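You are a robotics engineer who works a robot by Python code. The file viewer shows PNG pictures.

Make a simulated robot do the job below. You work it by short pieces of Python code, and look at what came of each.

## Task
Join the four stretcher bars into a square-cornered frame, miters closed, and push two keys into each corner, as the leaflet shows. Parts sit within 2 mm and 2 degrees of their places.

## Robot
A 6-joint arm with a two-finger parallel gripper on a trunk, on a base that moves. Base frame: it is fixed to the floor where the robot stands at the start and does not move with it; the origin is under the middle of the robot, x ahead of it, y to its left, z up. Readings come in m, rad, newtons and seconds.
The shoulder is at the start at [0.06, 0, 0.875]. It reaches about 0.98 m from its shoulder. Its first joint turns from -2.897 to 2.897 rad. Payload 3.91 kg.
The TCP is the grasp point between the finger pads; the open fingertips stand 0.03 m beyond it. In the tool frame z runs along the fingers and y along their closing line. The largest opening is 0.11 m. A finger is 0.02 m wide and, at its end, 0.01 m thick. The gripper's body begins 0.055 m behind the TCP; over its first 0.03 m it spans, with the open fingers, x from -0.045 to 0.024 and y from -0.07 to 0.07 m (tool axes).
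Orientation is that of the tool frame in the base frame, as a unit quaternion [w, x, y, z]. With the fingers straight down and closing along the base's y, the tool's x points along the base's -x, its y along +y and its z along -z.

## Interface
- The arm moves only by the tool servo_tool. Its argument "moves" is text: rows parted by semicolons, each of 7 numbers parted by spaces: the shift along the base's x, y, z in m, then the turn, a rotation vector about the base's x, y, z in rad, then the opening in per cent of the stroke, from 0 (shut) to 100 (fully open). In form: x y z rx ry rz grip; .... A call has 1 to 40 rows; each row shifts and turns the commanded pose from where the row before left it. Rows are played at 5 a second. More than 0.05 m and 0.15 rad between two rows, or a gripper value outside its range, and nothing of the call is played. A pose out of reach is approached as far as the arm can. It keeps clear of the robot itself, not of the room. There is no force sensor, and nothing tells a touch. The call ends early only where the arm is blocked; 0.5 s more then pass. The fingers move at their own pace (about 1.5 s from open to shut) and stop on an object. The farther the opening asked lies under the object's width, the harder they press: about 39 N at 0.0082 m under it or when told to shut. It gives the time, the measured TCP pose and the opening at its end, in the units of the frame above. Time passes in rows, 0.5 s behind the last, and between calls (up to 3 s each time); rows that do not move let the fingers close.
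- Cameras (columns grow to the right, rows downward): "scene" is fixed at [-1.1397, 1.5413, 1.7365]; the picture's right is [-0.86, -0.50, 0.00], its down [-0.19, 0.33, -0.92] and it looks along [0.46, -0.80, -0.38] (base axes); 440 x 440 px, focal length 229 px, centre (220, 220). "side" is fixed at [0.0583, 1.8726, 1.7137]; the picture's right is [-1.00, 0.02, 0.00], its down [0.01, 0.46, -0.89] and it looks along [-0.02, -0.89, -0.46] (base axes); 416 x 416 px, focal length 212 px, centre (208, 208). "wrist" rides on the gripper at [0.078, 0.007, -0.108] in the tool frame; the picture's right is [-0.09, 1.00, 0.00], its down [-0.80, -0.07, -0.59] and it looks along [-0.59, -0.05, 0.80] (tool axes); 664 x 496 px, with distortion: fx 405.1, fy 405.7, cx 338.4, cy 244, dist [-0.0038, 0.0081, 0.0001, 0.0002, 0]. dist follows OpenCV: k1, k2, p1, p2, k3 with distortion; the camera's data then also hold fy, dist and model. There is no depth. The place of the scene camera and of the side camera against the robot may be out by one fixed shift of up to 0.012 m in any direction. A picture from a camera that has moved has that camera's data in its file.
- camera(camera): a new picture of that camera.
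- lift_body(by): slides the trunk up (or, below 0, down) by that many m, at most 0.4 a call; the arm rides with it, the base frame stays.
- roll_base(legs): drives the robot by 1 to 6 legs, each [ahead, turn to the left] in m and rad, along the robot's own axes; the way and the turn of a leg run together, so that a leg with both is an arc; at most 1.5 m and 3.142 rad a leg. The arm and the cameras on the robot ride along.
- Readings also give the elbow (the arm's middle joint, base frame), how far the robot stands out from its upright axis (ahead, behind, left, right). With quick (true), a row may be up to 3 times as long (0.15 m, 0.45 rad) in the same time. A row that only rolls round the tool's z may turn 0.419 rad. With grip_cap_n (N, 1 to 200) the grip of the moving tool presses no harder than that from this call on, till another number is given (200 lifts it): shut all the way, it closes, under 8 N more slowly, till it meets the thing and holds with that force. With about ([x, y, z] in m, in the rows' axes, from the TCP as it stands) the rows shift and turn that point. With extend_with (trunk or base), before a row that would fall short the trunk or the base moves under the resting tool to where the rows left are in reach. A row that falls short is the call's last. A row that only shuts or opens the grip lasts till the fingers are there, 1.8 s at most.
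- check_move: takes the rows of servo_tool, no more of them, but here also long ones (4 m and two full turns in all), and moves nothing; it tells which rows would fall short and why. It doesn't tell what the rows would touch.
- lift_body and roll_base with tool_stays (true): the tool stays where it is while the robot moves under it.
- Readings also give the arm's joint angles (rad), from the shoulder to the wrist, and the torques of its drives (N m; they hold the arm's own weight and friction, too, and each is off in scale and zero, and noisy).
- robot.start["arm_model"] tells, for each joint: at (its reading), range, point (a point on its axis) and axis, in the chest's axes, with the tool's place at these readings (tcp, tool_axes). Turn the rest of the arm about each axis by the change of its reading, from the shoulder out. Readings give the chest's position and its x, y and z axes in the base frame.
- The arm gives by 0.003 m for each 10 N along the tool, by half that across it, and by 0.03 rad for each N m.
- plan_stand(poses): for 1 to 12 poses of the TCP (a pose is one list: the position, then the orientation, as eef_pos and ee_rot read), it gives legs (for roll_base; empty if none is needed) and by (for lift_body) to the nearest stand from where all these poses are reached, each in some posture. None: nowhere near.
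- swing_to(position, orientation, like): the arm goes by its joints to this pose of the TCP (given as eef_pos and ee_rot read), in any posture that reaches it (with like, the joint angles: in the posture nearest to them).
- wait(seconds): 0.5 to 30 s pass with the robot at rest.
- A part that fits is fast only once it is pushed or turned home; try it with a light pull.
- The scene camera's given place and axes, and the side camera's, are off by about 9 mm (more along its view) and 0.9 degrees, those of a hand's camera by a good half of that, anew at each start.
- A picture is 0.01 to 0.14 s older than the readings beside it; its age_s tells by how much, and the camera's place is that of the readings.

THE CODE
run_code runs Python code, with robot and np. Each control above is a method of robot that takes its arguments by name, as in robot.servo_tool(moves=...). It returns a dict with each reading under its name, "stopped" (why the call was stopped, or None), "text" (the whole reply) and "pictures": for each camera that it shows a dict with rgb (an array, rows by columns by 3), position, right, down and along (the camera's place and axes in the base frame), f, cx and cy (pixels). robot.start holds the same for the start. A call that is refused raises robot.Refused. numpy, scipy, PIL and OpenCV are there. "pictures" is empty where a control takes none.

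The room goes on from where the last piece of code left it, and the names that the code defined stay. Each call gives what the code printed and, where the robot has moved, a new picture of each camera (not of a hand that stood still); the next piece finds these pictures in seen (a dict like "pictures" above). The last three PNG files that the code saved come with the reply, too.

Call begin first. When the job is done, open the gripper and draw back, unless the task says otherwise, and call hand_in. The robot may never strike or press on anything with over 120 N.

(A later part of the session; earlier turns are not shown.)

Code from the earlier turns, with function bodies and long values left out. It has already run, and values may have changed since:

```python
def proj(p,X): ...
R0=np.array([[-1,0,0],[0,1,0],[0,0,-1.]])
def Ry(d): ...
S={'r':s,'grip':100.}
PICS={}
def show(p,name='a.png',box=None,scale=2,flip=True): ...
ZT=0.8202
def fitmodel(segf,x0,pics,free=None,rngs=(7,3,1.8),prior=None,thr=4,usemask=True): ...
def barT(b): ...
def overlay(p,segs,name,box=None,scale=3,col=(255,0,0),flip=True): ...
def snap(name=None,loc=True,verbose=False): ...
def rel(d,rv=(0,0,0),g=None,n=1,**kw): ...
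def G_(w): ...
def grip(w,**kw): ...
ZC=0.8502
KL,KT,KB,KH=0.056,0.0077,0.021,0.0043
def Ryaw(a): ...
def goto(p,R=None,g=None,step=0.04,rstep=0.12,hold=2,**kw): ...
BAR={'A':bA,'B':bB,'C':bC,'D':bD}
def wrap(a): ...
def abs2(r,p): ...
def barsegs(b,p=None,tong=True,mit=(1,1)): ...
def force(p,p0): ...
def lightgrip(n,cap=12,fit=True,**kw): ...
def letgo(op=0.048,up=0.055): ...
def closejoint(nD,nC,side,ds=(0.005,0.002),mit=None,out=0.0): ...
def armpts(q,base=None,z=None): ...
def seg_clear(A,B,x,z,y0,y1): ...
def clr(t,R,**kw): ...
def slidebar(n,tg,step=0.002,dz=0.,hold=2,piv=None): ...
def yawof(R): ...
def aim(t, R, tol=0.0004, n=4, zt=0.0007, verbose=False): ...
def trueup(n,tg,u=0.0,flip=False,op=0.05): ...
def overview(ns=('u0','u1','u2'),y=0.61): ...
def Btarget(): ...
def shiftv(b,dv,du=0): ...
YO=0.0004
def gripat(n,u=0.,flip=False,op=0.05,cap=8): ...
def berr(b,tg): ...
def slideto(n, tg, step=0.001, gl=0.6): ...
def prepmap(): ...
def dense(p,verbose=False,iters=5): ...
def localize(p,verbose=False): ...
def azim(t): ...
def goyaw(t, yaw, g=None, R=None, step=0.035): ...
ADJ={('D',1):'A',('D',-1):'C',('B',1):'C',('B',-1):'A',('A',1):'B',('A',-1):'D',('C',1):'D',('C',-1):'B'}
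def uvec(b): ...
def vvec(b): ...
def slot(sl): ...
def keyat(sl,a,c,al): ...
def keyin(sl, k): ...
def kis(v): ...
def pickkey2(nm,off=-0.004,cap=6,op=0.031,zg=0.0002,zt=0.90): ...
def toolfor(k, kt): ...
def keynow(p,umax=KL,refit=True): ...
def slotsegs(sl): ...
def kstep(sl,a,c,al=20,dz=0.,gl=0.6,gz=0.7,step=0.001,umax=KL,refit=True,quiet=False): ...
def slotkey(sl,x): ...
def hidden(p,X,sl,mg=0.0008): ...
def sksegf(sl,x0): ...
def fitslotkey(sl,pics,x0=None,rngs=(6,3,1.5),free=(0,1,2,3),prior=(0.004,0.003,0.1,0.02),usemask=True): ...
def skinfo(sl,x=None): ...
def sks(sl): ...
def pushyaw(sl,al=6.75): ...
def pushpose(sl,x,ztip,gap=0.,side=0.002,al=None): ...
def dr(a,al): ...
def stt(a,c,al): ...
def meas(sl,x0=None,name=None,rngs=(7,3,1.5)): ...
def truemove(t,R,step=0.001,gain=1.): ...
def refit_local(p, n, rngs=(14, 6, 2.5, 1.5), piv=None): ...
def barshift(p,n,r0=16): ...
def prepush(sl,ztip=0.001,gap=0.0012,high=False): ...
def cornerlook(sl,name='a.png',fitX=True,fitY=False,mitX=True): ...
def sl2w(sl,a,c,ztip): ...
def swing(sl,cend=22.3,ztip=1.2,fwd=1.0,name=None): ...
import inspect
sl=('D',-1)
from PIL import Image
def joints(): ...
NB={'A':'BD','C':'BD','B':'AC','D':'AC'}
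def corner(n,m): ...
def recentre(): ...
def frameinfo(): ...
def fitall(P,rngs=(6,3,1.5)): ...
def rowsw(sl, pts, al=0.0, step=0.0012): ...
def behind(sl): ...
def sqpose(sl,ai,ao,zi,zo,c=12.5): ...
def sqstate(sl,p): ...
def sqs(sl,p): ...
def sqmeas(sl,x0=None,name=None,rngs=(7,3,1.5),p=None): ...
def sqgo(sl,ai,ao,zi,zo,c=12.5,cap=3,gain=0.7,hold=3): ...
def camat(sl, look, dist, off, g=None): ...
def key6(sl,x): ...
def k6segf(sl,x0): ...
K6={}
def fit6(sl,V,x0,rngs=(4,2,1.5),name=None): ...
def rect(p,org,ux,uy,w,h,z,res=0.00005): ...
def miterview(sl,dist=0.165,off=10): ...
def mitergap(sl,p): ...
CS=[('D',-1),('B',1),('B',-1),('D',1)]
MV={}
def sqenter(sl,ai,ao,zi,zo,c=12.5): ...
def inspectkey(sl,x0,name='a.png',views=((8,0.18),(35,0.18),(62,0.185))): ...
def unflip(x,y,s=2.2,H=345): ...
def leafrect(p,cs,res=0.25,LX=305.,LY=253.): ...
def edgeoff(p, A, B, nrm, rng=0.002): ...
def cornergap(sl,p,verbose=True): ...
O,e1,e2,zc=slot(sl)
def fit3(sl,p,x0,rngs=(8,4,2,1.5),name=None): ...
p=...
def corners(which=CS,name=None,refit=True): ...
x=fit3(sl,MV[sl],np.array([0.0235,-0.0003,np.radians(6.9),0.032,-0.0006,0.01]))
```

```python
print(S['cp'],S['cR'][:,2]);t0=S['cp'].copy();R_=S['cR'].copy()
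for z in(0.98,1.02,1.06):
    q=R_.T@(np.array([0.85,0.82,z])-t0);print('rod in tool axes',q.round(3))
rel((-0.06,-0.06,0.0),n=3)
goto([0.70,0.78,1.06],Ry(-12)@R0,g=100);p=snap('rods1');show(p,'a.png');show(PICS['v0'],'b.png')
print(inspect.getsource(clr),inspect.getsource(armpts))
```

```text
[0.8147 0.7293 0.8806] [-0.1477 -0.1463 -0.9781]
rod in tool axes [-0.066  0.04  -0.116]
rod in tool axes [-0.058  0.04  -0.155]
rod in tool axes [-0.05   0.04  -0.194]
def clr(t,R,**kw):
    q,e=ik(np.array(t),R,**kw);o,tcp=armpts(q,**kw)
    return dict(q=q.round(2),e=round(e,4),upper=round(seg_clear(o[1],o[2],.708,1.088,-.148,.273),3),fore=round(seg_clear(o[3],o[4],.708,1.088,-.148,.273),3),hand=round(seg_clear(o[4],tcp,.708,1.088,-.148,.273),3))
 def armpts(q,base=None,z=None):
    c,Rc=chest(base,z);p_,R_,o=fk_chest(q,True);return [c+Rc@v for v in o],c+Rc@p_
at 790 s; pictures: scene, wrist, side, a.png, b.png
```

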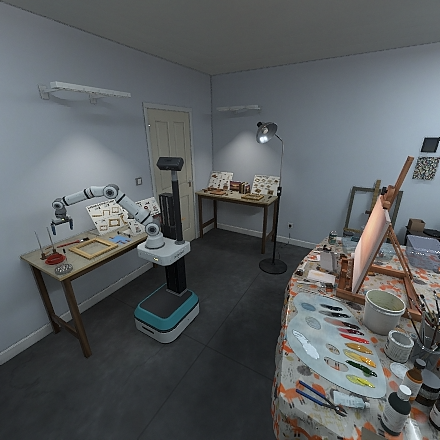

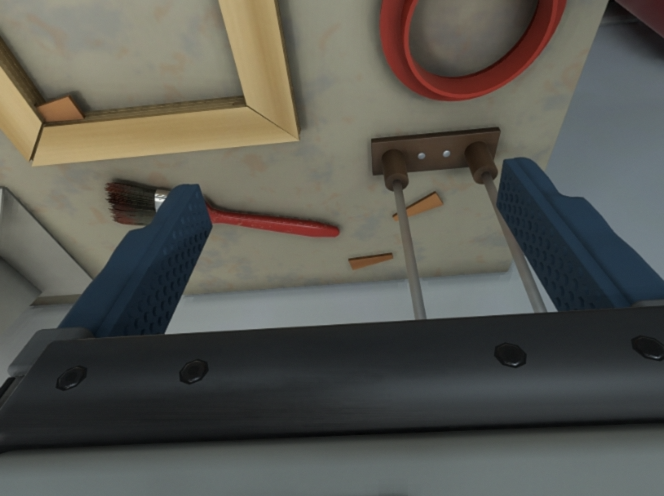

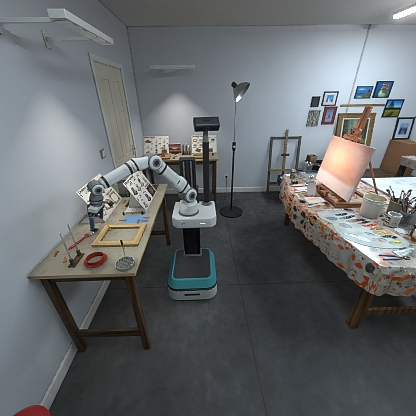

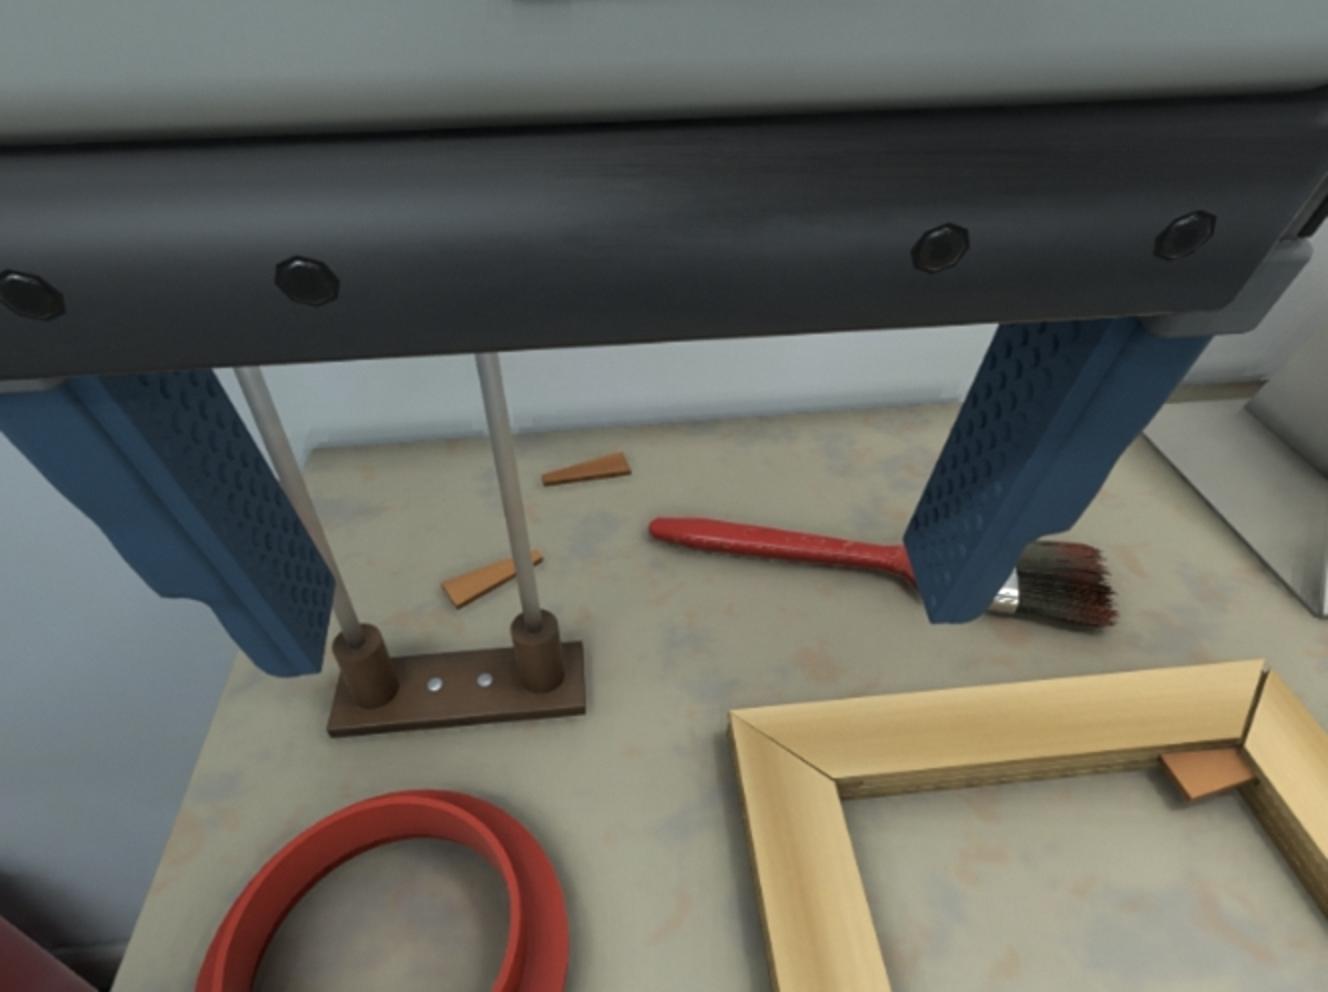

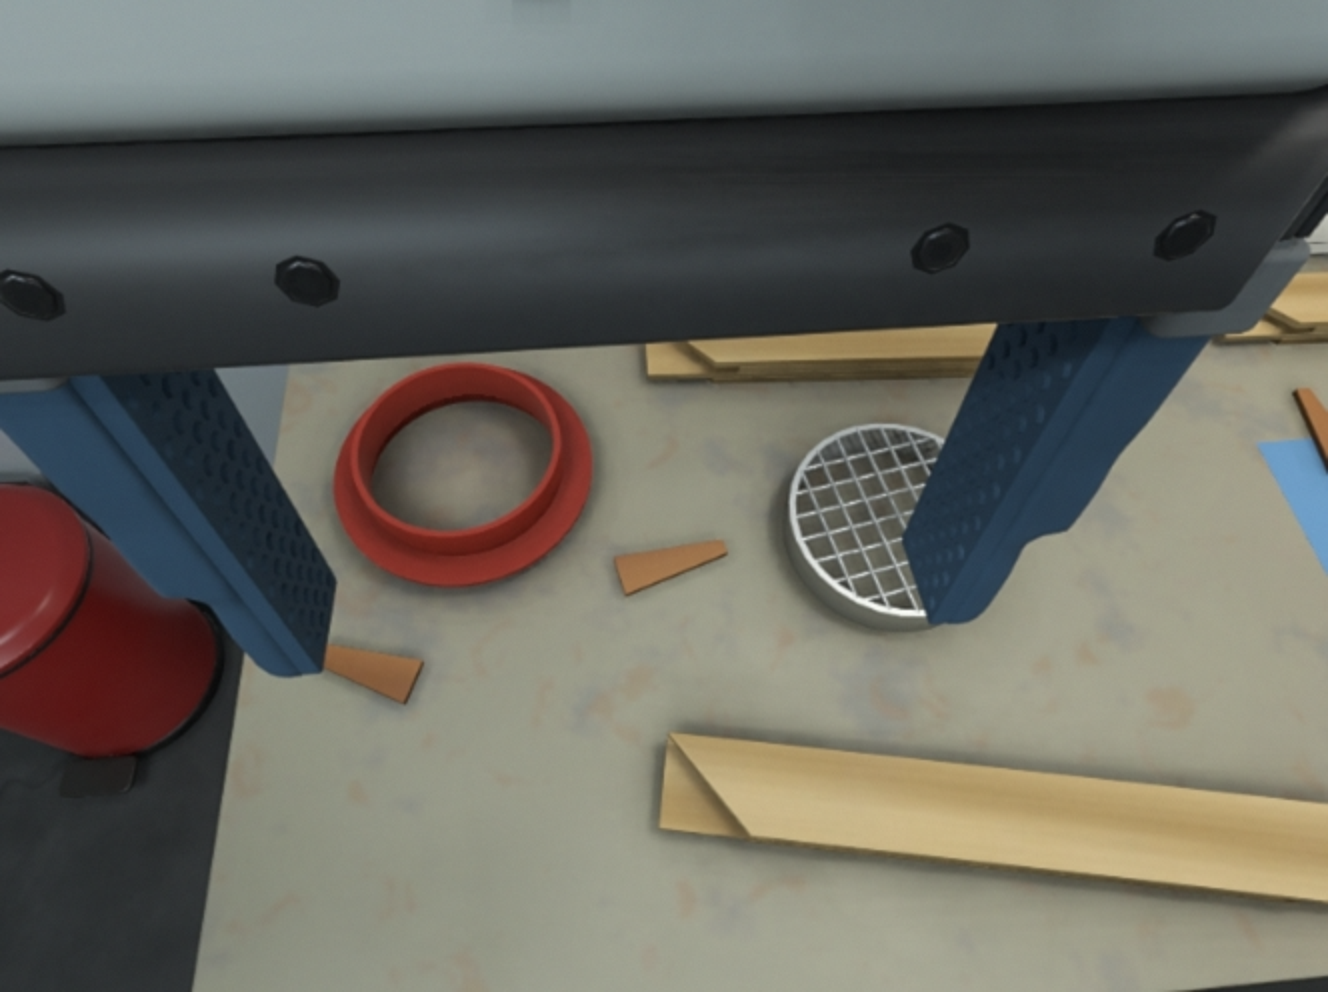

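```python
_mv=miterview
def miterview(sl,dist=0.165,off=None):
    if off is None: off=22 if set((sl[0],ADJ[sl]))=={'B','C'} else 14
    return _mv(sl,0.185 if off==22 else 0.172,off)
def faceoff(p,n,u,span=0.03):
    # outward shift (mm) of bar n against its model, near u, from its top edges
    b=BAR[n];uv,vv=uvec(b),vvec(b);s_=np.sign((p['position'][:2]-p['t'][:2])@uv);o=[]
    for u0 in(u+s_*0.018,):
        A=b[:2]+uv*u0;B=A+uv*s_*span;lim=b[3]/2-0.041
        if abs((B-b[:2])@uv)>lim: B=b[:2]+uv*lim*s_
        o.append(edgeoff(p,A+0.038*vv,B+0.038*vv,vv,0.005));o.append(edgeoff(p,A,B,vv,0.005))
    return np.array(o)
def padv(n,p,zc=0.012):
    b=BAR[n];R=p['Rt'];vv=np.r_[vvec(b),0];sg=np.sign(R[:,1]@vv);m=p['t']+R[:,1]*YO;m=m+R[:,2]*(ZT+zc-m[2])/R[2,2]
    return np.array([((m+R[:,1]*sg*s_*p['open']/2)[:2]-b[:2])@vv[:2] for s_ in(-1,1)])*1000
def nenter(n,u,out,flip=False,op=0.085,gap=0.003,zt=0.004):
    b=BAR[n];R=Ryaw(b[2]+(np.pi if flip else 0));v=(-gap+op/2) if out else (0.038+gap-op/2)
    g=barT(b)(u,v,0)-R[:,1]*YO;g[2]=ZC+zt
    goto([S['cp'][0],S['cp'][1],max(S['cp'][2],0.89)],hold=0);goyaw([g[0],g[1],0.885],yawof(R),g=G_(op));p=snap();bb=S['cp']-p['t']
    goto(g+bb+[0,0,0.001],step=0.01);p=aim(g,R,n=2,tol=0.001,zt=0.0015);S['nu']=(n,u,out);return p
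def npush(dv,cap=2,base=None,tol=0.25,tries=3):
    # move the bar by dv mm (outward positive) by finger travel only
    n,u,out=S['nu'];p=S['p'];f0=faceoff(p,n,u);f=f0;tg=f0[0]+dv
    for it in range(tries):
        pv=padv(n,p);travel=(tg-pv[0]) if out else (pv[1]-38-tg)
        w=p['open']-2*travel/1000+(0.0004 if it==0 else 0.0001)
        grip(w,grip_cap_n=cap);rel((0,0,0),n=2);p=snap();f=faceoff(p,n,u);pv=padv(n,p)
        print('  %s u %.0f: want %.2f moved %s pad gap %.2f op %.1f (asked %.1f) nm %d'%(n,u*1e3,dv,(f-f0).round(2),(f[0]-pv[0]) if out else pv[1]-38-f[0],p['open']*1e3,w*1e3,p['nm']))
        if (tg-f[0])*np.sign(dv)<tol: break
    return p
def nleave():
    grip(min(0.108,S['p']['open']+0.008),grip_cap_n=10);rel((0,0,0.035),n=3)
goto([0.70,0.60,0.95],R0)
p=nenter('D',-0.055,True,flip=False,op=0.07);print(padv('D',p),faceoff(p,'D',-0.055))
p=npush(0.5);show(p,'a.png');nleave()
```

```text
[-2.8386 67.3605] [-0.1433  0.022 ]
  D u -55: want 0.50 moved [0.38 0.41] pad gap -0.11 op 63.5 (asked 64.2) nm 35
at 803 s; pictures: scene, wrist, side, a.png
```

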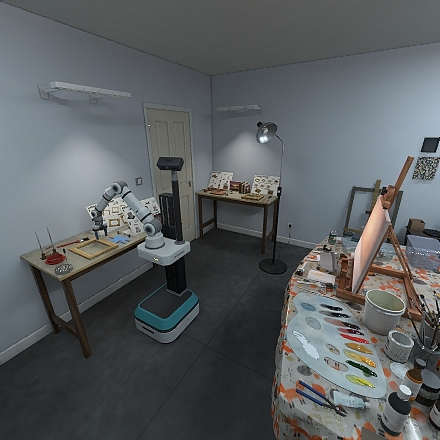

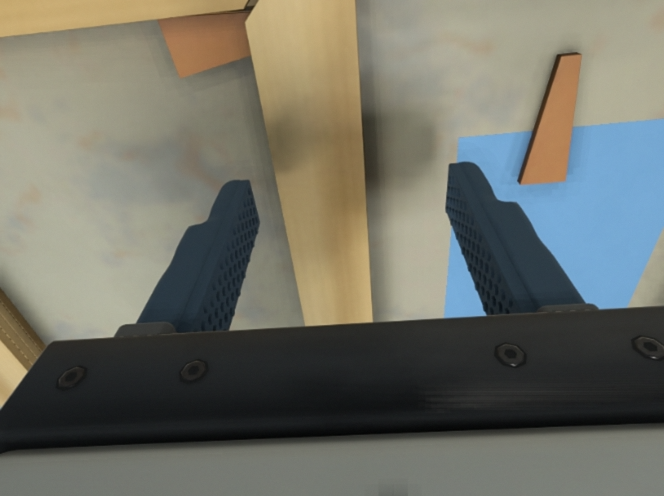

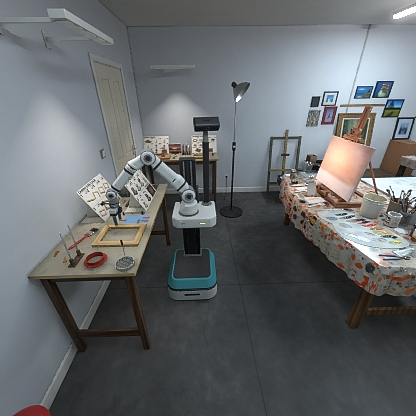

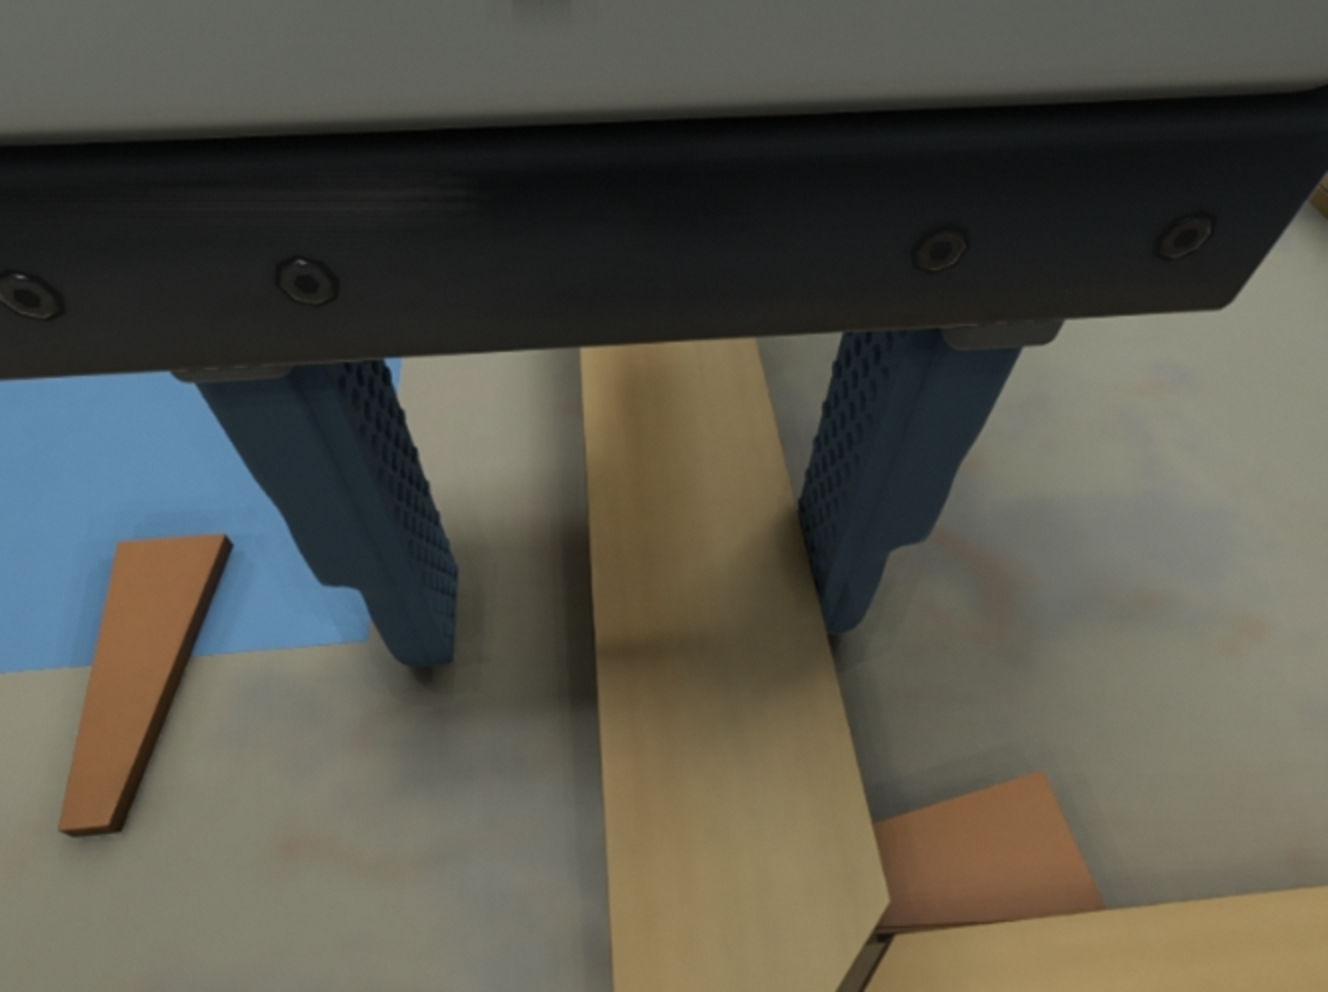

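```python
p=nenter('B',0.06,True,flip=False,op=0.066);print(padv('B',p),faceoff(p,'B',0.06))
p=npush(0.55);nleave()
print(uvec(BAR['C']))
p=nenter('C',0.012,False,flip=False,op=0.08);print(padv('C',p),faceoff(p,'C',0.012))
p=npush(-2.3);show(p,'a.png');nleave()
g=corners(CS[:2],'b.png');frameinfo()
```

```text
[-1.9779 64.1206] [-0.1185  0.0678]
  B u 60: want 0.55 moved [0.08 0.07] pad gap 0.39 op 61.6 (asked 61.7) nm 26
  B u 60: want 0.55 moved [1.1  1.08] pad gap 2.22 op 62.5 (asked 60.0) nm 27
[ 0.008 -1.   ]
[-38.7002  40.9982] [0.0849 0.1054]
  C u 12: want -2.30 moved [-1.97 -1.97] pad gap 0.30 op 70.2 (asked 69.7) nm 37
  C u 12: want -2.30 moved [-3.18 -3.16] pad gap 0.17 op 67.1 (asked 69.0) nm 39
('D', -1) X in/out 0.09 0.11  Y in/out -0.08 -0.07 line [0.09 0.19 0.14] gap [0.37 0.38 0.5 ] => D out by 0.09, C out by 0.50
('B', 1) X in/out 0.28 -0.06  Y in/out -0.25 -0.47 line [-0.84 -0.85 -0.9 ] gap [0.33 0.27 0.32] => B out by 1.44, C out by -1.01
inner lengths {'A': np.float64(176.98), 'B': np.float64(227.52), 'C': np.float64(178.59), 'D': np.float64(228.39)} angle errors {'DC': np.float64(-0.52), 'DA': np.float64(-0.25), 'BC': np.float64(-0.12), 'BA': np.float64(0.16)}
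{'A': (array([543.1 , 611.55]), np.float64(89.66)), 'B': (array([657.38, 699.68]), np.float64(-0.18)), 'C': (array([771.05, 610.03]), np.float64(269.94)), 'D': (array([656.77, 521.9 ]), np.float64(179.42))}
at 835 s; pictures: scene, wrist, side, a.png, b.png
```

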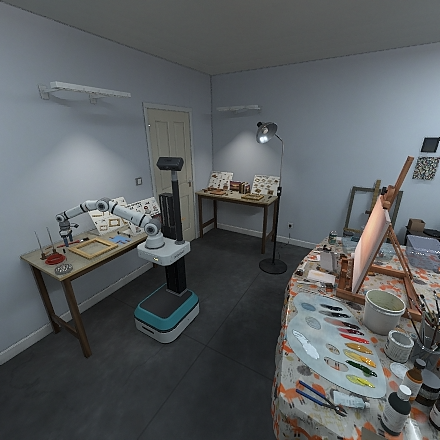

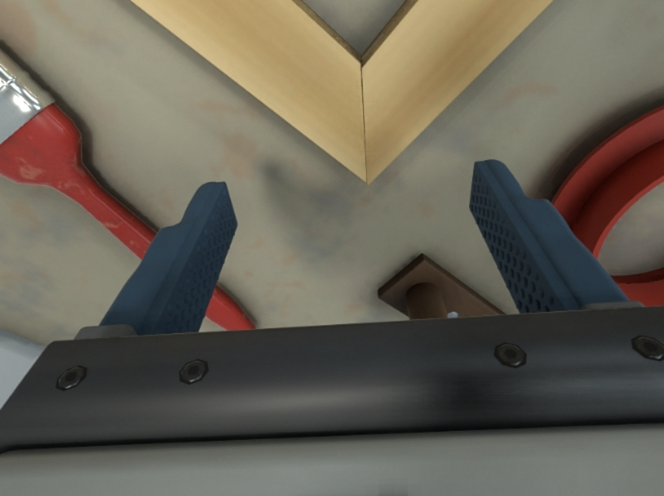

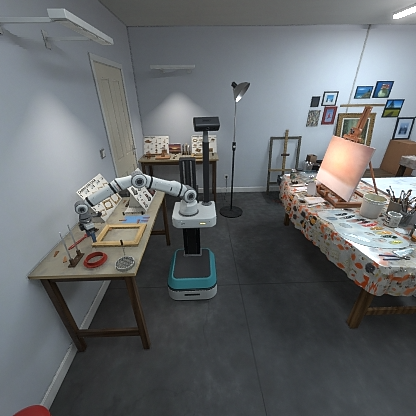

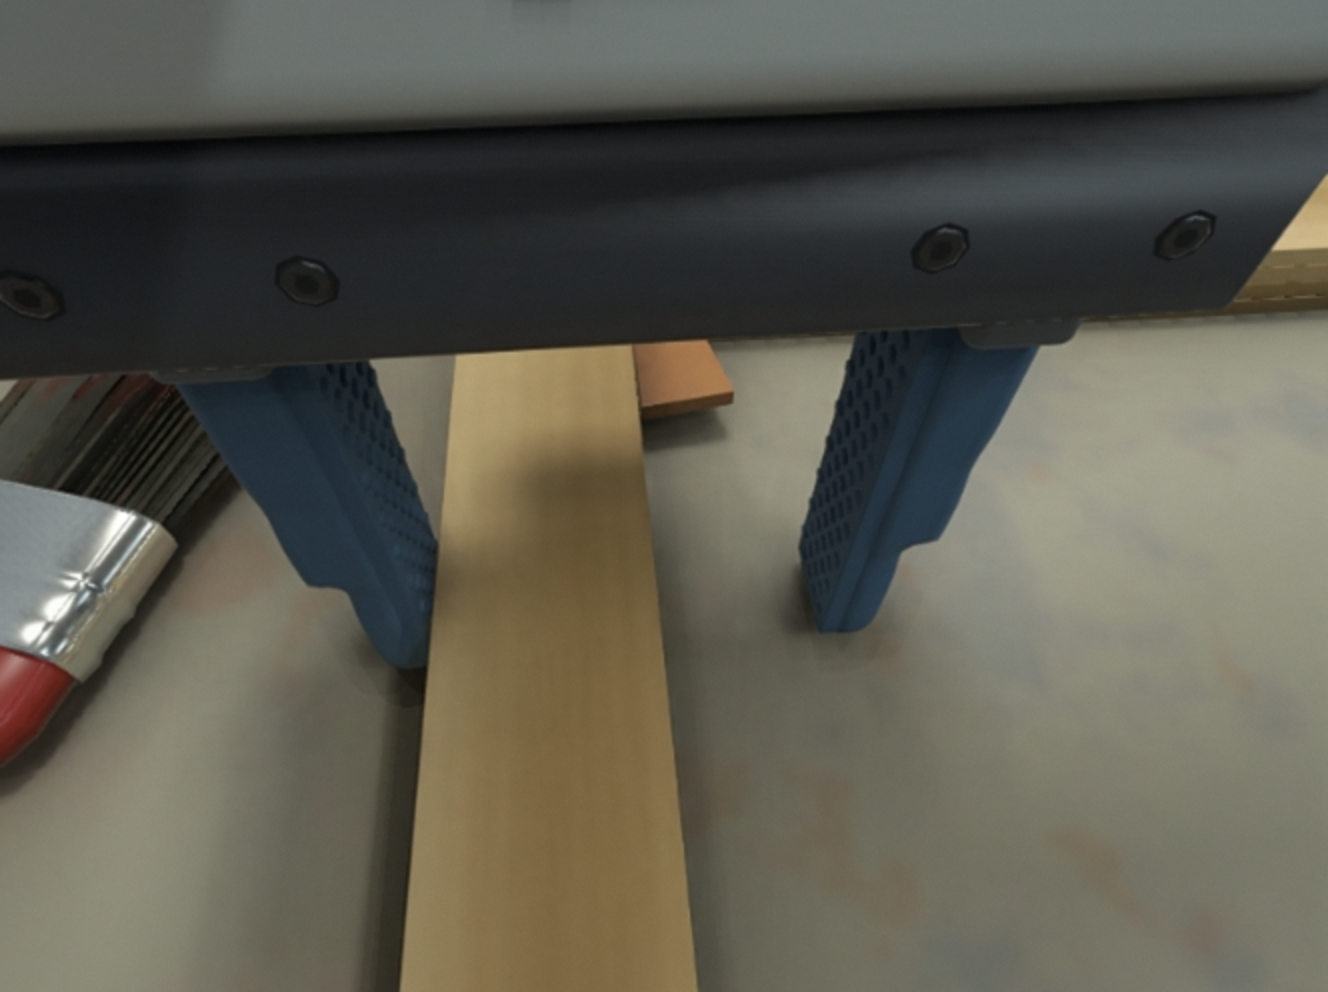

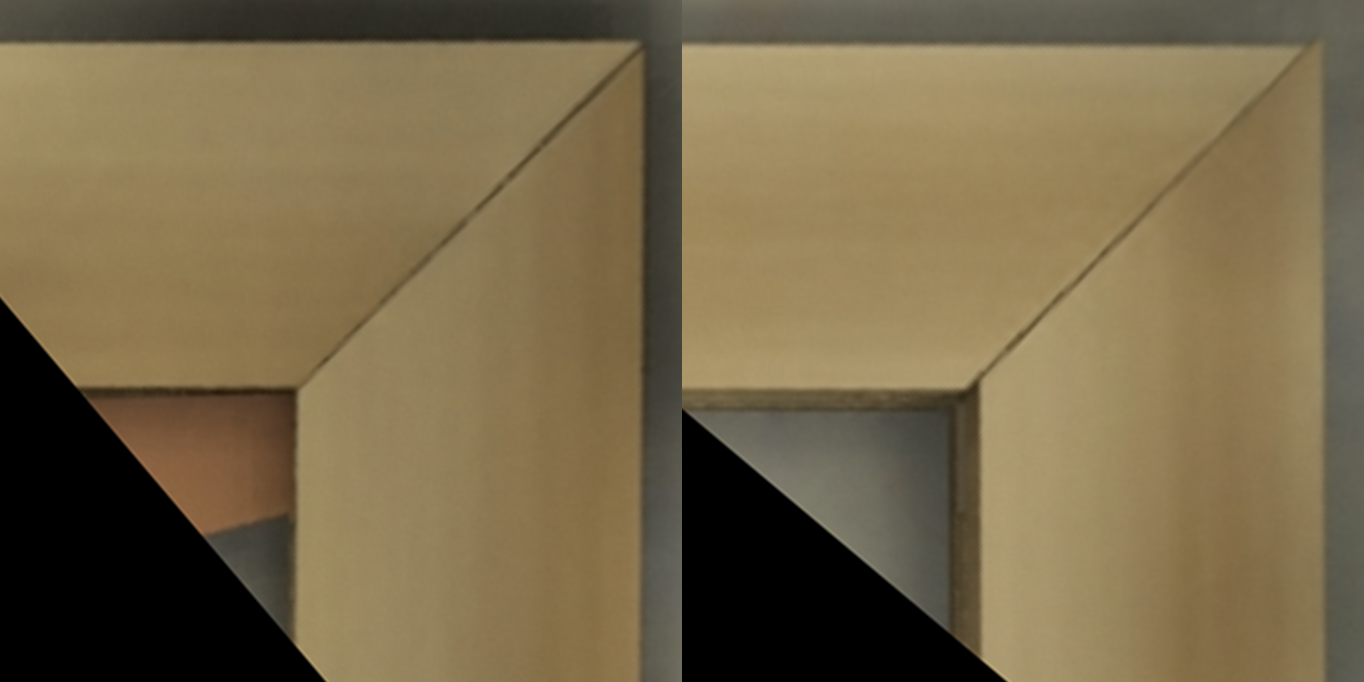

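```python
goto([0.74,0.66,0.91],hold=0)
V=inspectkey(sl,[0.0235,0,np.radians(6.75),0.03,-0.0005,0])
```

```text
X [np.float64(0.09), np.float64(0.19), np.float64(0.39)] Y [np.float64(-0.13), np.float64(-0.09), np.float64(0.02)] gap [0.48 0.5  0.46] [52, 99, 41]
('D', -1) tip a 23.33 c -2.21 ang 7.56 droop 2.23 dz -1.87 roll -0.42 | near butt a -33.06 c -1.43 197 0.14 sd [0.08 0.28 5.97 4.78 0.11 2.78]
at 842 s; pictures: scene, wrist, side, a.png
```

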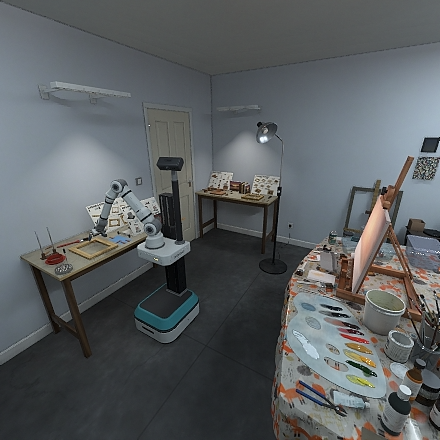

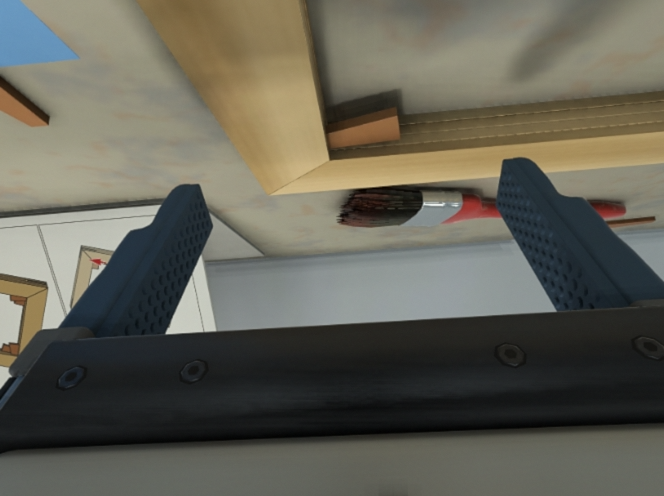

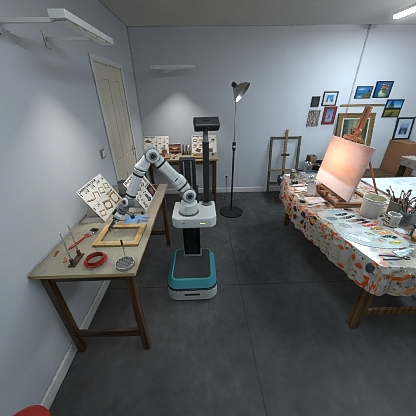

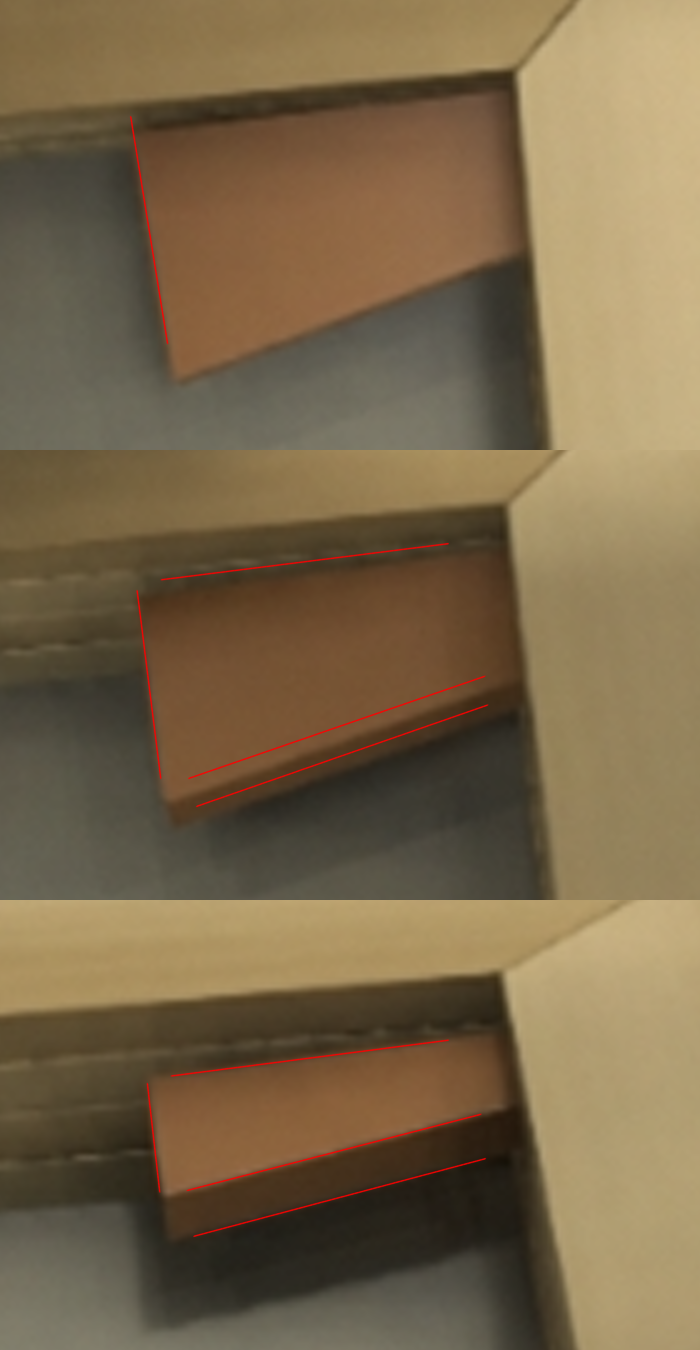

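```python
x=fit6(sl,V,[0.0233,0.0004,np.radians(7.0),0.03,-0.0005,0.01],rngs=(2,1.5,1.5),name='a.png')
```

```text
('D', -1) tip a 23.64 c -0.01 ang 8.05 droop 2.22 dz -0.50 roll 0.75 | near butt a -32.74 c 1.25 305 0.15 sd [0.04 0.13 3.1  4.16 0.08 2.96]
at 842 s; pictures: a.png
```

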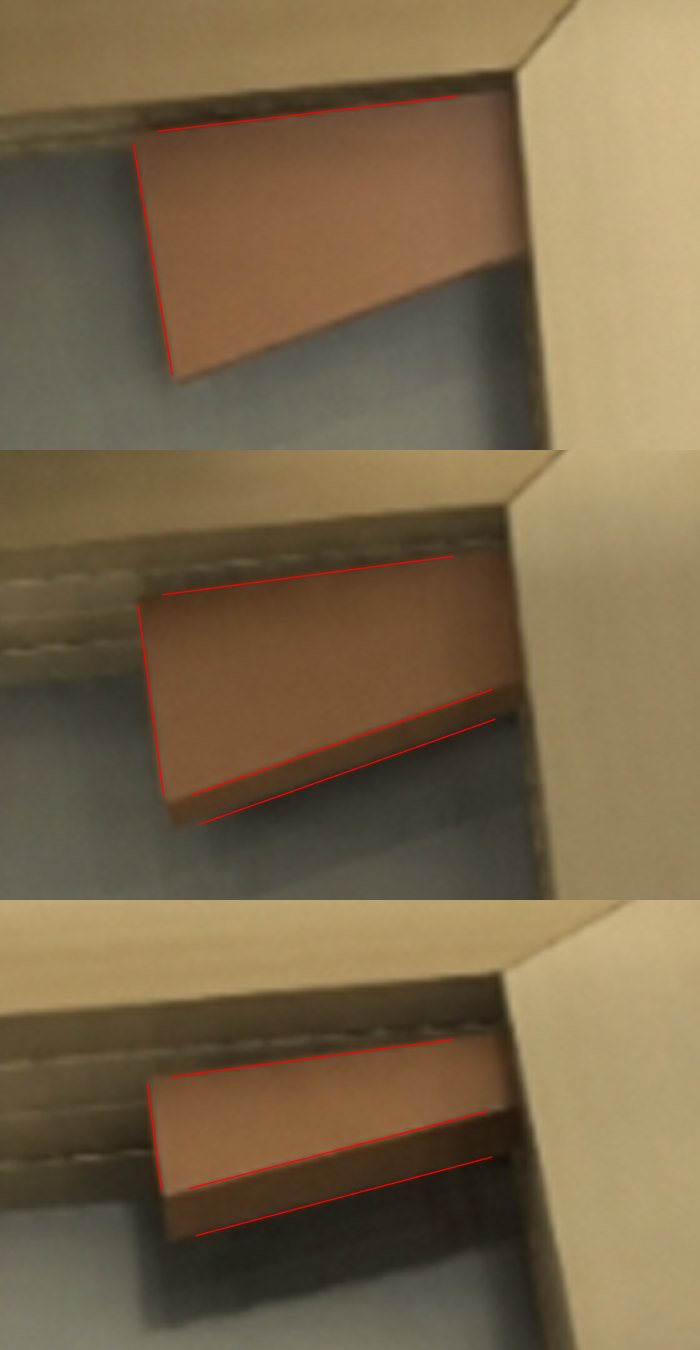

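```python
goto([0.68,0.58,0.92],R0)
g=corners(CS[2:],'b.png');frameinfo()
```

```text
('B', -1) X in/out 0.14 -0.15  Y in/out 0.21 -0.05 line [-0.18 -0.26 -0.28] gap [0.57 0.25 0.38] => B out by 0.62, A out by -0.06
('D', 1) X in/out 0.07 -0.06  Y in/out -0.01 -0.13 line [-0.19 -0.13 -0.14] gap [0.4  0.41 0.37] => D out by 0.49, A out by 0.06
inner lengths {'A': np.float64(178.06), 'B': np.float64(227.45), 'C': np.float64(178.59), 'D': np.float64(228.59)} angle errors {'DC': np.float64(-0.32), 'DA': np.float64(0.04), 'BC': np.float64(-0.19), 'BA': np.float64(0.18)}
{'A': (array([543.03, 611.29]), np.float64(89.57)), 'B': (array([657.42, 699.82]), np.float64(-0.25)), 'C': (array([771.05, 610.03]), np.float64(269.94)), 'D': (array([656.66, 521.5 ]), np.float64(179.62))}
at 853 s; pictures: scene, wrist, side, b.png
```

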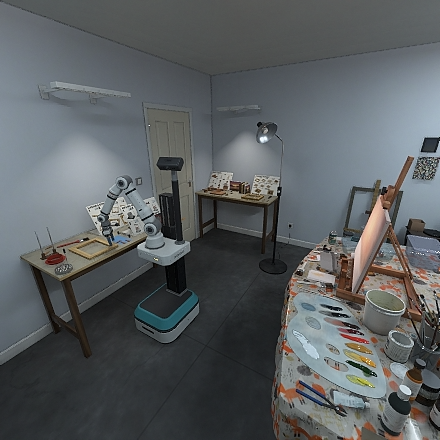

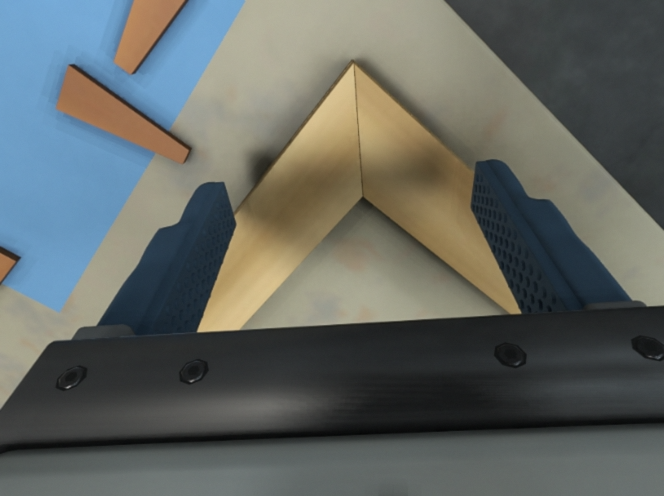

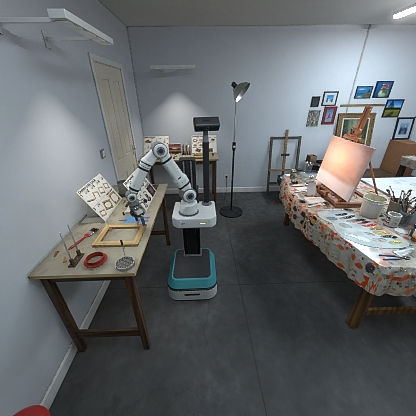

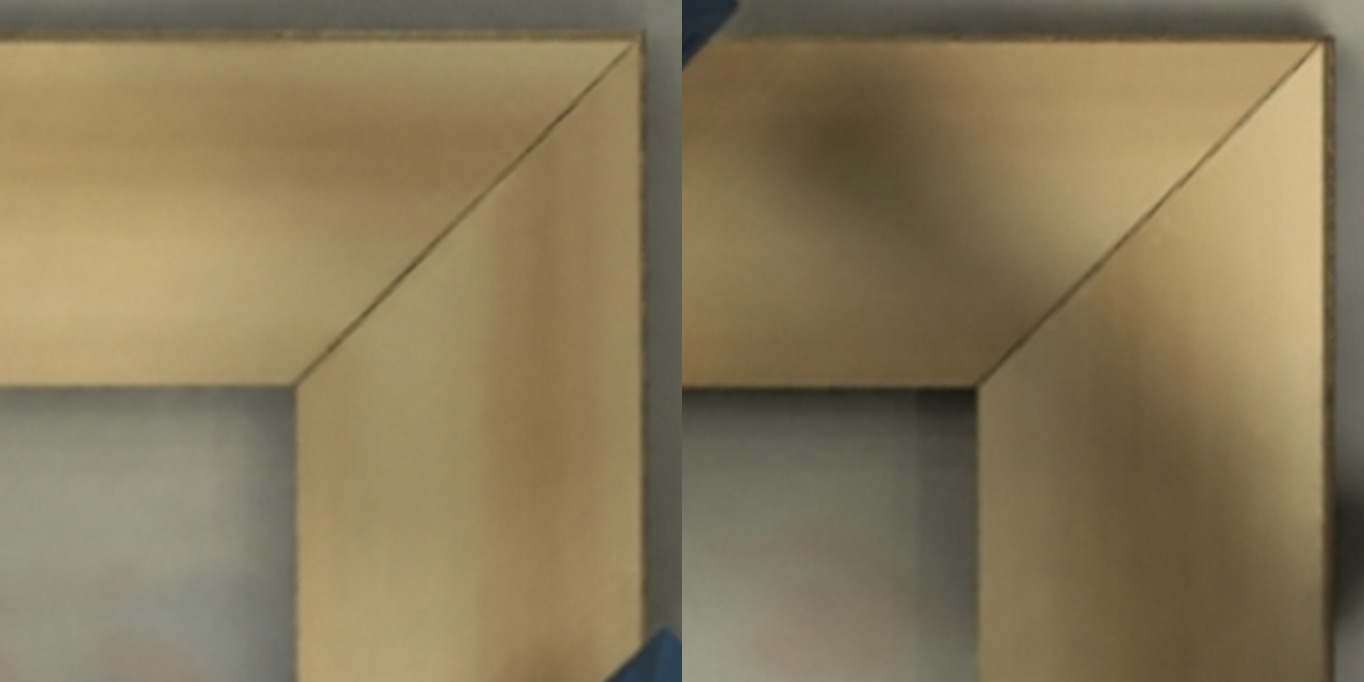

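```python
def tiltenter(sl,ab,tilt=25,zi=6.8,gap=2.6,op=72.,c=12.8):
    th=np.radians(tilt);ai=ab-gap*np.cos(th);z0=zi-gap*np.sin(th)
    t,R,o=sqpose(sl,ai,ai+op*np.cos(th),z0,z0+op*np.sin(th),c)
    goto([S['cp'][0],S['cp'][1],max(S['cp'][2],0.90)],hold=0)
    O,e1,e2,zc=slot(sl);back=np.r_[-e1*0.003,0]
    goyaw(t+back+[0,0,0.025],np.arctan2(-e2[1],-e2[0]),g=G_(o+0.0004),R=R);p=snap();bb=S['cp']-p['t']
    goto(t+bb+back+[0,0,0.002],step=0.008);p=aim(t+back*0.3,R,tol=0.0009,zt=0.0007,n=3);S['tilt']=th;return p
def tiltpush(sl,abutt,zb,da,cap=2):
    # abutt, zb: the butt's lower edge now; da: wanted advance (mm)
    p=S['p'];s_=sqstate(sl,p);th=np.arctan2(s_[5]-s_[2],s_[3]-s_[0])
    gap=(abutt-s_[0])*np.cos(th)+(zb-s_[2])*np.sin(th);zc_=s_[2]+gap*np.sin(th)
    if zc_>zb: gap=(abutt-s_[0])/np.cos(th)
    tr=gap+da/np.cos(th);w=p['open']-2*tr/1000+0.0005
    grip(w,grip_cap_n=cap);rel((0,0,0),n=2);p2=snap();got=(p['open']-p2['open'])*500
    print('  gap %.2f travel asked %.2f got %.2f'%(gap,tr,got),sqs(sl,p2));return p2
p=tiltenter(sl,-32.0);print(sqs(sl,p),p['nm'])
x=fit3(sl,p,K6[sl],rngs=(2,1.5),name='a.png')
```

```text
inner a -35.6 c 13.0 z 5.8 | outer a 30.0 c 12.8 z 36.6 | op 72.5 66
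   key a 22.17 c 0.42 ang 7.62 | near butt a -34.22 c 1.25 109 0.25
at 858 s; pictures: scene, wrist, side, a.png
```

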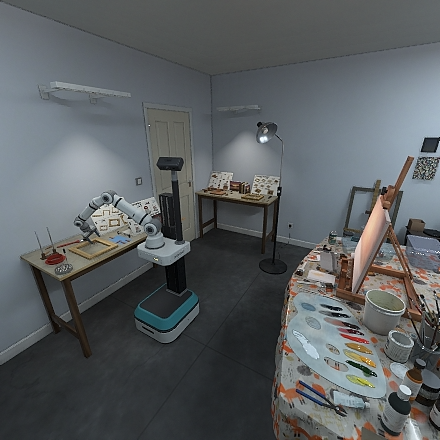

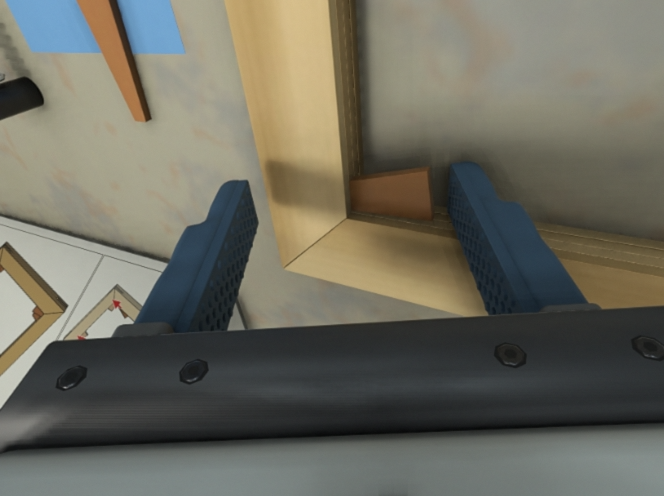

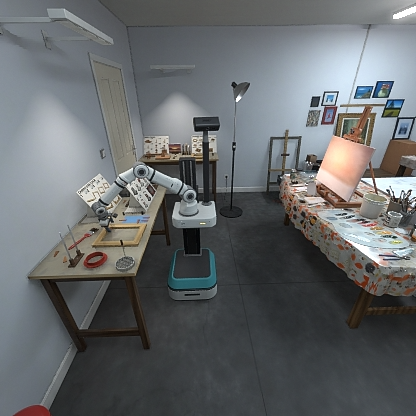

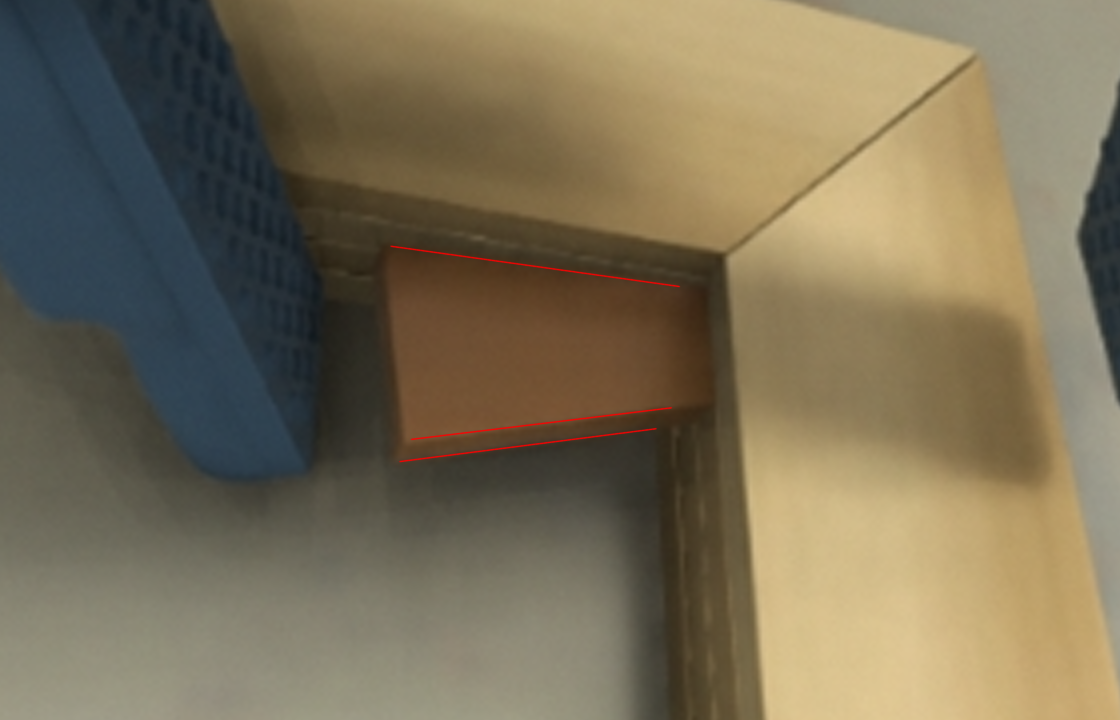

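```python
def k6segf(sl,x0):
    cache={};O,e1,e2,zc=slot(sl)
    def sf(x,p):
        if id(p) not in cache:
            top,bot=key6(sl,x0);cen=top.mean(0);L_=[]
            for i,j,n_ in[(1,2,14),(2,3,4),(3,0,14)]:
                nn=np.cross(top[j]-top[i],[0,0,1.]);nn/=np.linalg.norm(nn);nn*=np.sign(nn@(top[i]-cen))
                for m in range(n_):
                    f0,f1=0.04+0.92*m/n_,0.04+0.92*(m+1)/n_;X=top[i]+(top[j]-top[i])*(f0+f1)/2;v=p['position']-X;v/=np.linalg.norm(v)
                    if (X[:2]-O)@e1>-0.004: continue
                    for lv in([0] if nn@v<0.04 else [0,1] if nn@v>0.33 else [1] if i==2 else []):
                        if not hidden(p,X-[0,0,KH*lv],sl): L_.append((lv,i,j,f0,f1))
            cache[id(p)]=L_
        tb=key6(sl,x)
        return [(tb[lv][i]+(tb[lv][j]-tb[lv][i])*f0,tb[lv][i]+(tb[lv][j]-tb[lv][i])*f1) for lv,i,j,f0,f1 in cache[id(p)]]
    return sf
def padsegs(p):
    R=p['Rt'];out=[]
    for s_ in(-1,1):
        c=p['t']+R[:,1]*(YO+s_*p['open']/2);P_=lambda x,z:c+R[:,0]*x+R[:,2]*z
        out+=[(P_(-0.01,0.03),P_(0.01,0.03)),(P_(-0.01,0.03),P_(-0.01,0.0)),(P_(0.01,0.03),P_(0.01,0.0))]
    return out
x=np.array([0.02364,0,np.radians(8.05),np.radians(2.2),-0.0005,0.013]);x=fit3(sl,p,x,rngs=(3,1.5))
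overlay(p,k6segf(sl,x)(x,p)+padsegs(p)+barsegs(BAR['D'],None,False),'a.png',box=(200,130,520,280),scale=4.5)
```

```text
key a 22.13 c 0.41 ang 7.64 | near butt a -34.26 c 1.26 109 0.23
at 858 s; pictures: a.png
```

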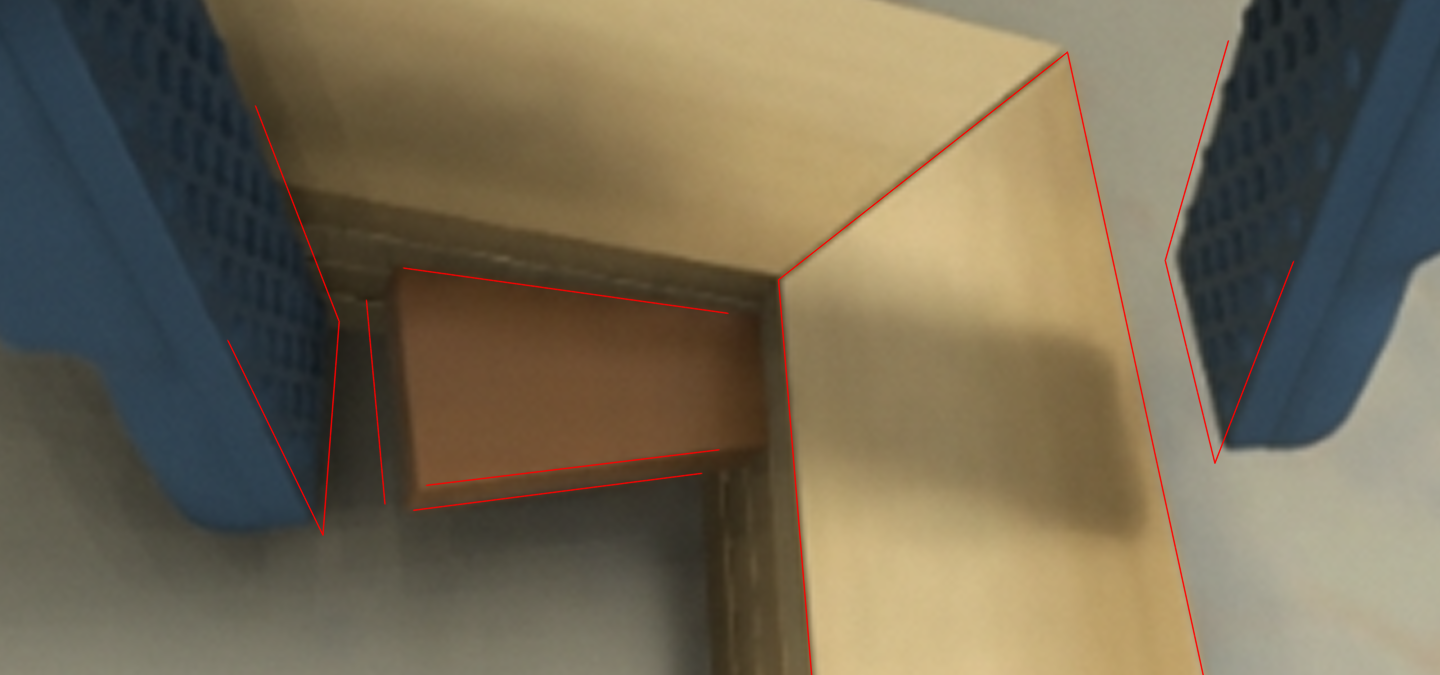

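```python
p0=p;p=tiltpush(sl,-32.6,8.6,1.8);pA=p
grip(p['open']+0.009,grip_cap_n=10);pB=snap()
ims=[overlay(q,[],None,box=(280,150,480,250),scale=5) for q in(p0,pA,pB)];Image.fromarray(np.vstack(ims)).save('b.png')
rel(np.r_[-e1*0.004,0.03],n=3)
def inspectkey(sl,x0,name='a.png',views=((8,0.18),(35,0.18),(62,0.185))):
    O,e1,e2,zc=slot(sl);look=np.r_[O-0.015*e1+0.01*e2,ZT+0.012];V=[]
    goto([S['cp'][0],S['cp'][1],max(S['cp'][2],0.89)],step=0.012,hold=0)
    for k,(off,d) in enumerate(views):
        t,R=camat(sl,look,d,off);assert (t+R[:,2]*0.03)[2]-ZT>0.033
        if k==0: goyaw(t,np.arctan2(-e2[1],-e2[0]),g=100,R=R)
        else: goto(t,R,g=100,step=0.02)
        V.append(snap())
    print('X',[round(float(barshift(p,sl[0])),2) for p in V],'Y',[round(float(barshift(p,ADJ[sl])),2) for p in V],[p['nm'] for p in V]);cornergap(sl,V[0])
    x=np.array(x0,float)
    for r_ in(7,3,1.5): x,i=fitmodel(k6segf(sl,x),x,V[:1],free=[0],rngs=(r_,),prior=[0.004]*6)
    fit6(sl,V,x,rngs=(2.5,1.5,1.5),name=name);return V
V=inspectkey(sl,[0.0254,0.0,np.radians(7.4),0.02,-0.0005,0.01])
```

```text
gap 3.95 travel asked 5.93 got 5.40 inner a -29.8 c 13.1 z 7.7 | outer a 26.0 c 12.9 z 33.9 | op 61.7
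X [0.18, 0.13, 0.36] Y [-0.09, -0.15, 0.06] [54, 98, 41]
('D', -1) X in/out 0.26 0.25  Y in/out 0.12 -0.04 line [0.07 0.13 0.13] gap [0.53 0.57 0.56] => D out by 0.23, C out by 0.55
('D', -1) tip a 26.06 c 0.23 ang 6.60 droop 1.93 dz -0.55 roll 0.34 | near butt a -30.33 c 0.06 281 0.21 sd [0.05 0.17 4.18 4.97 0.08 3.58]
at 867 s; pictures: scene, wrist, side, b.png, a.png
```

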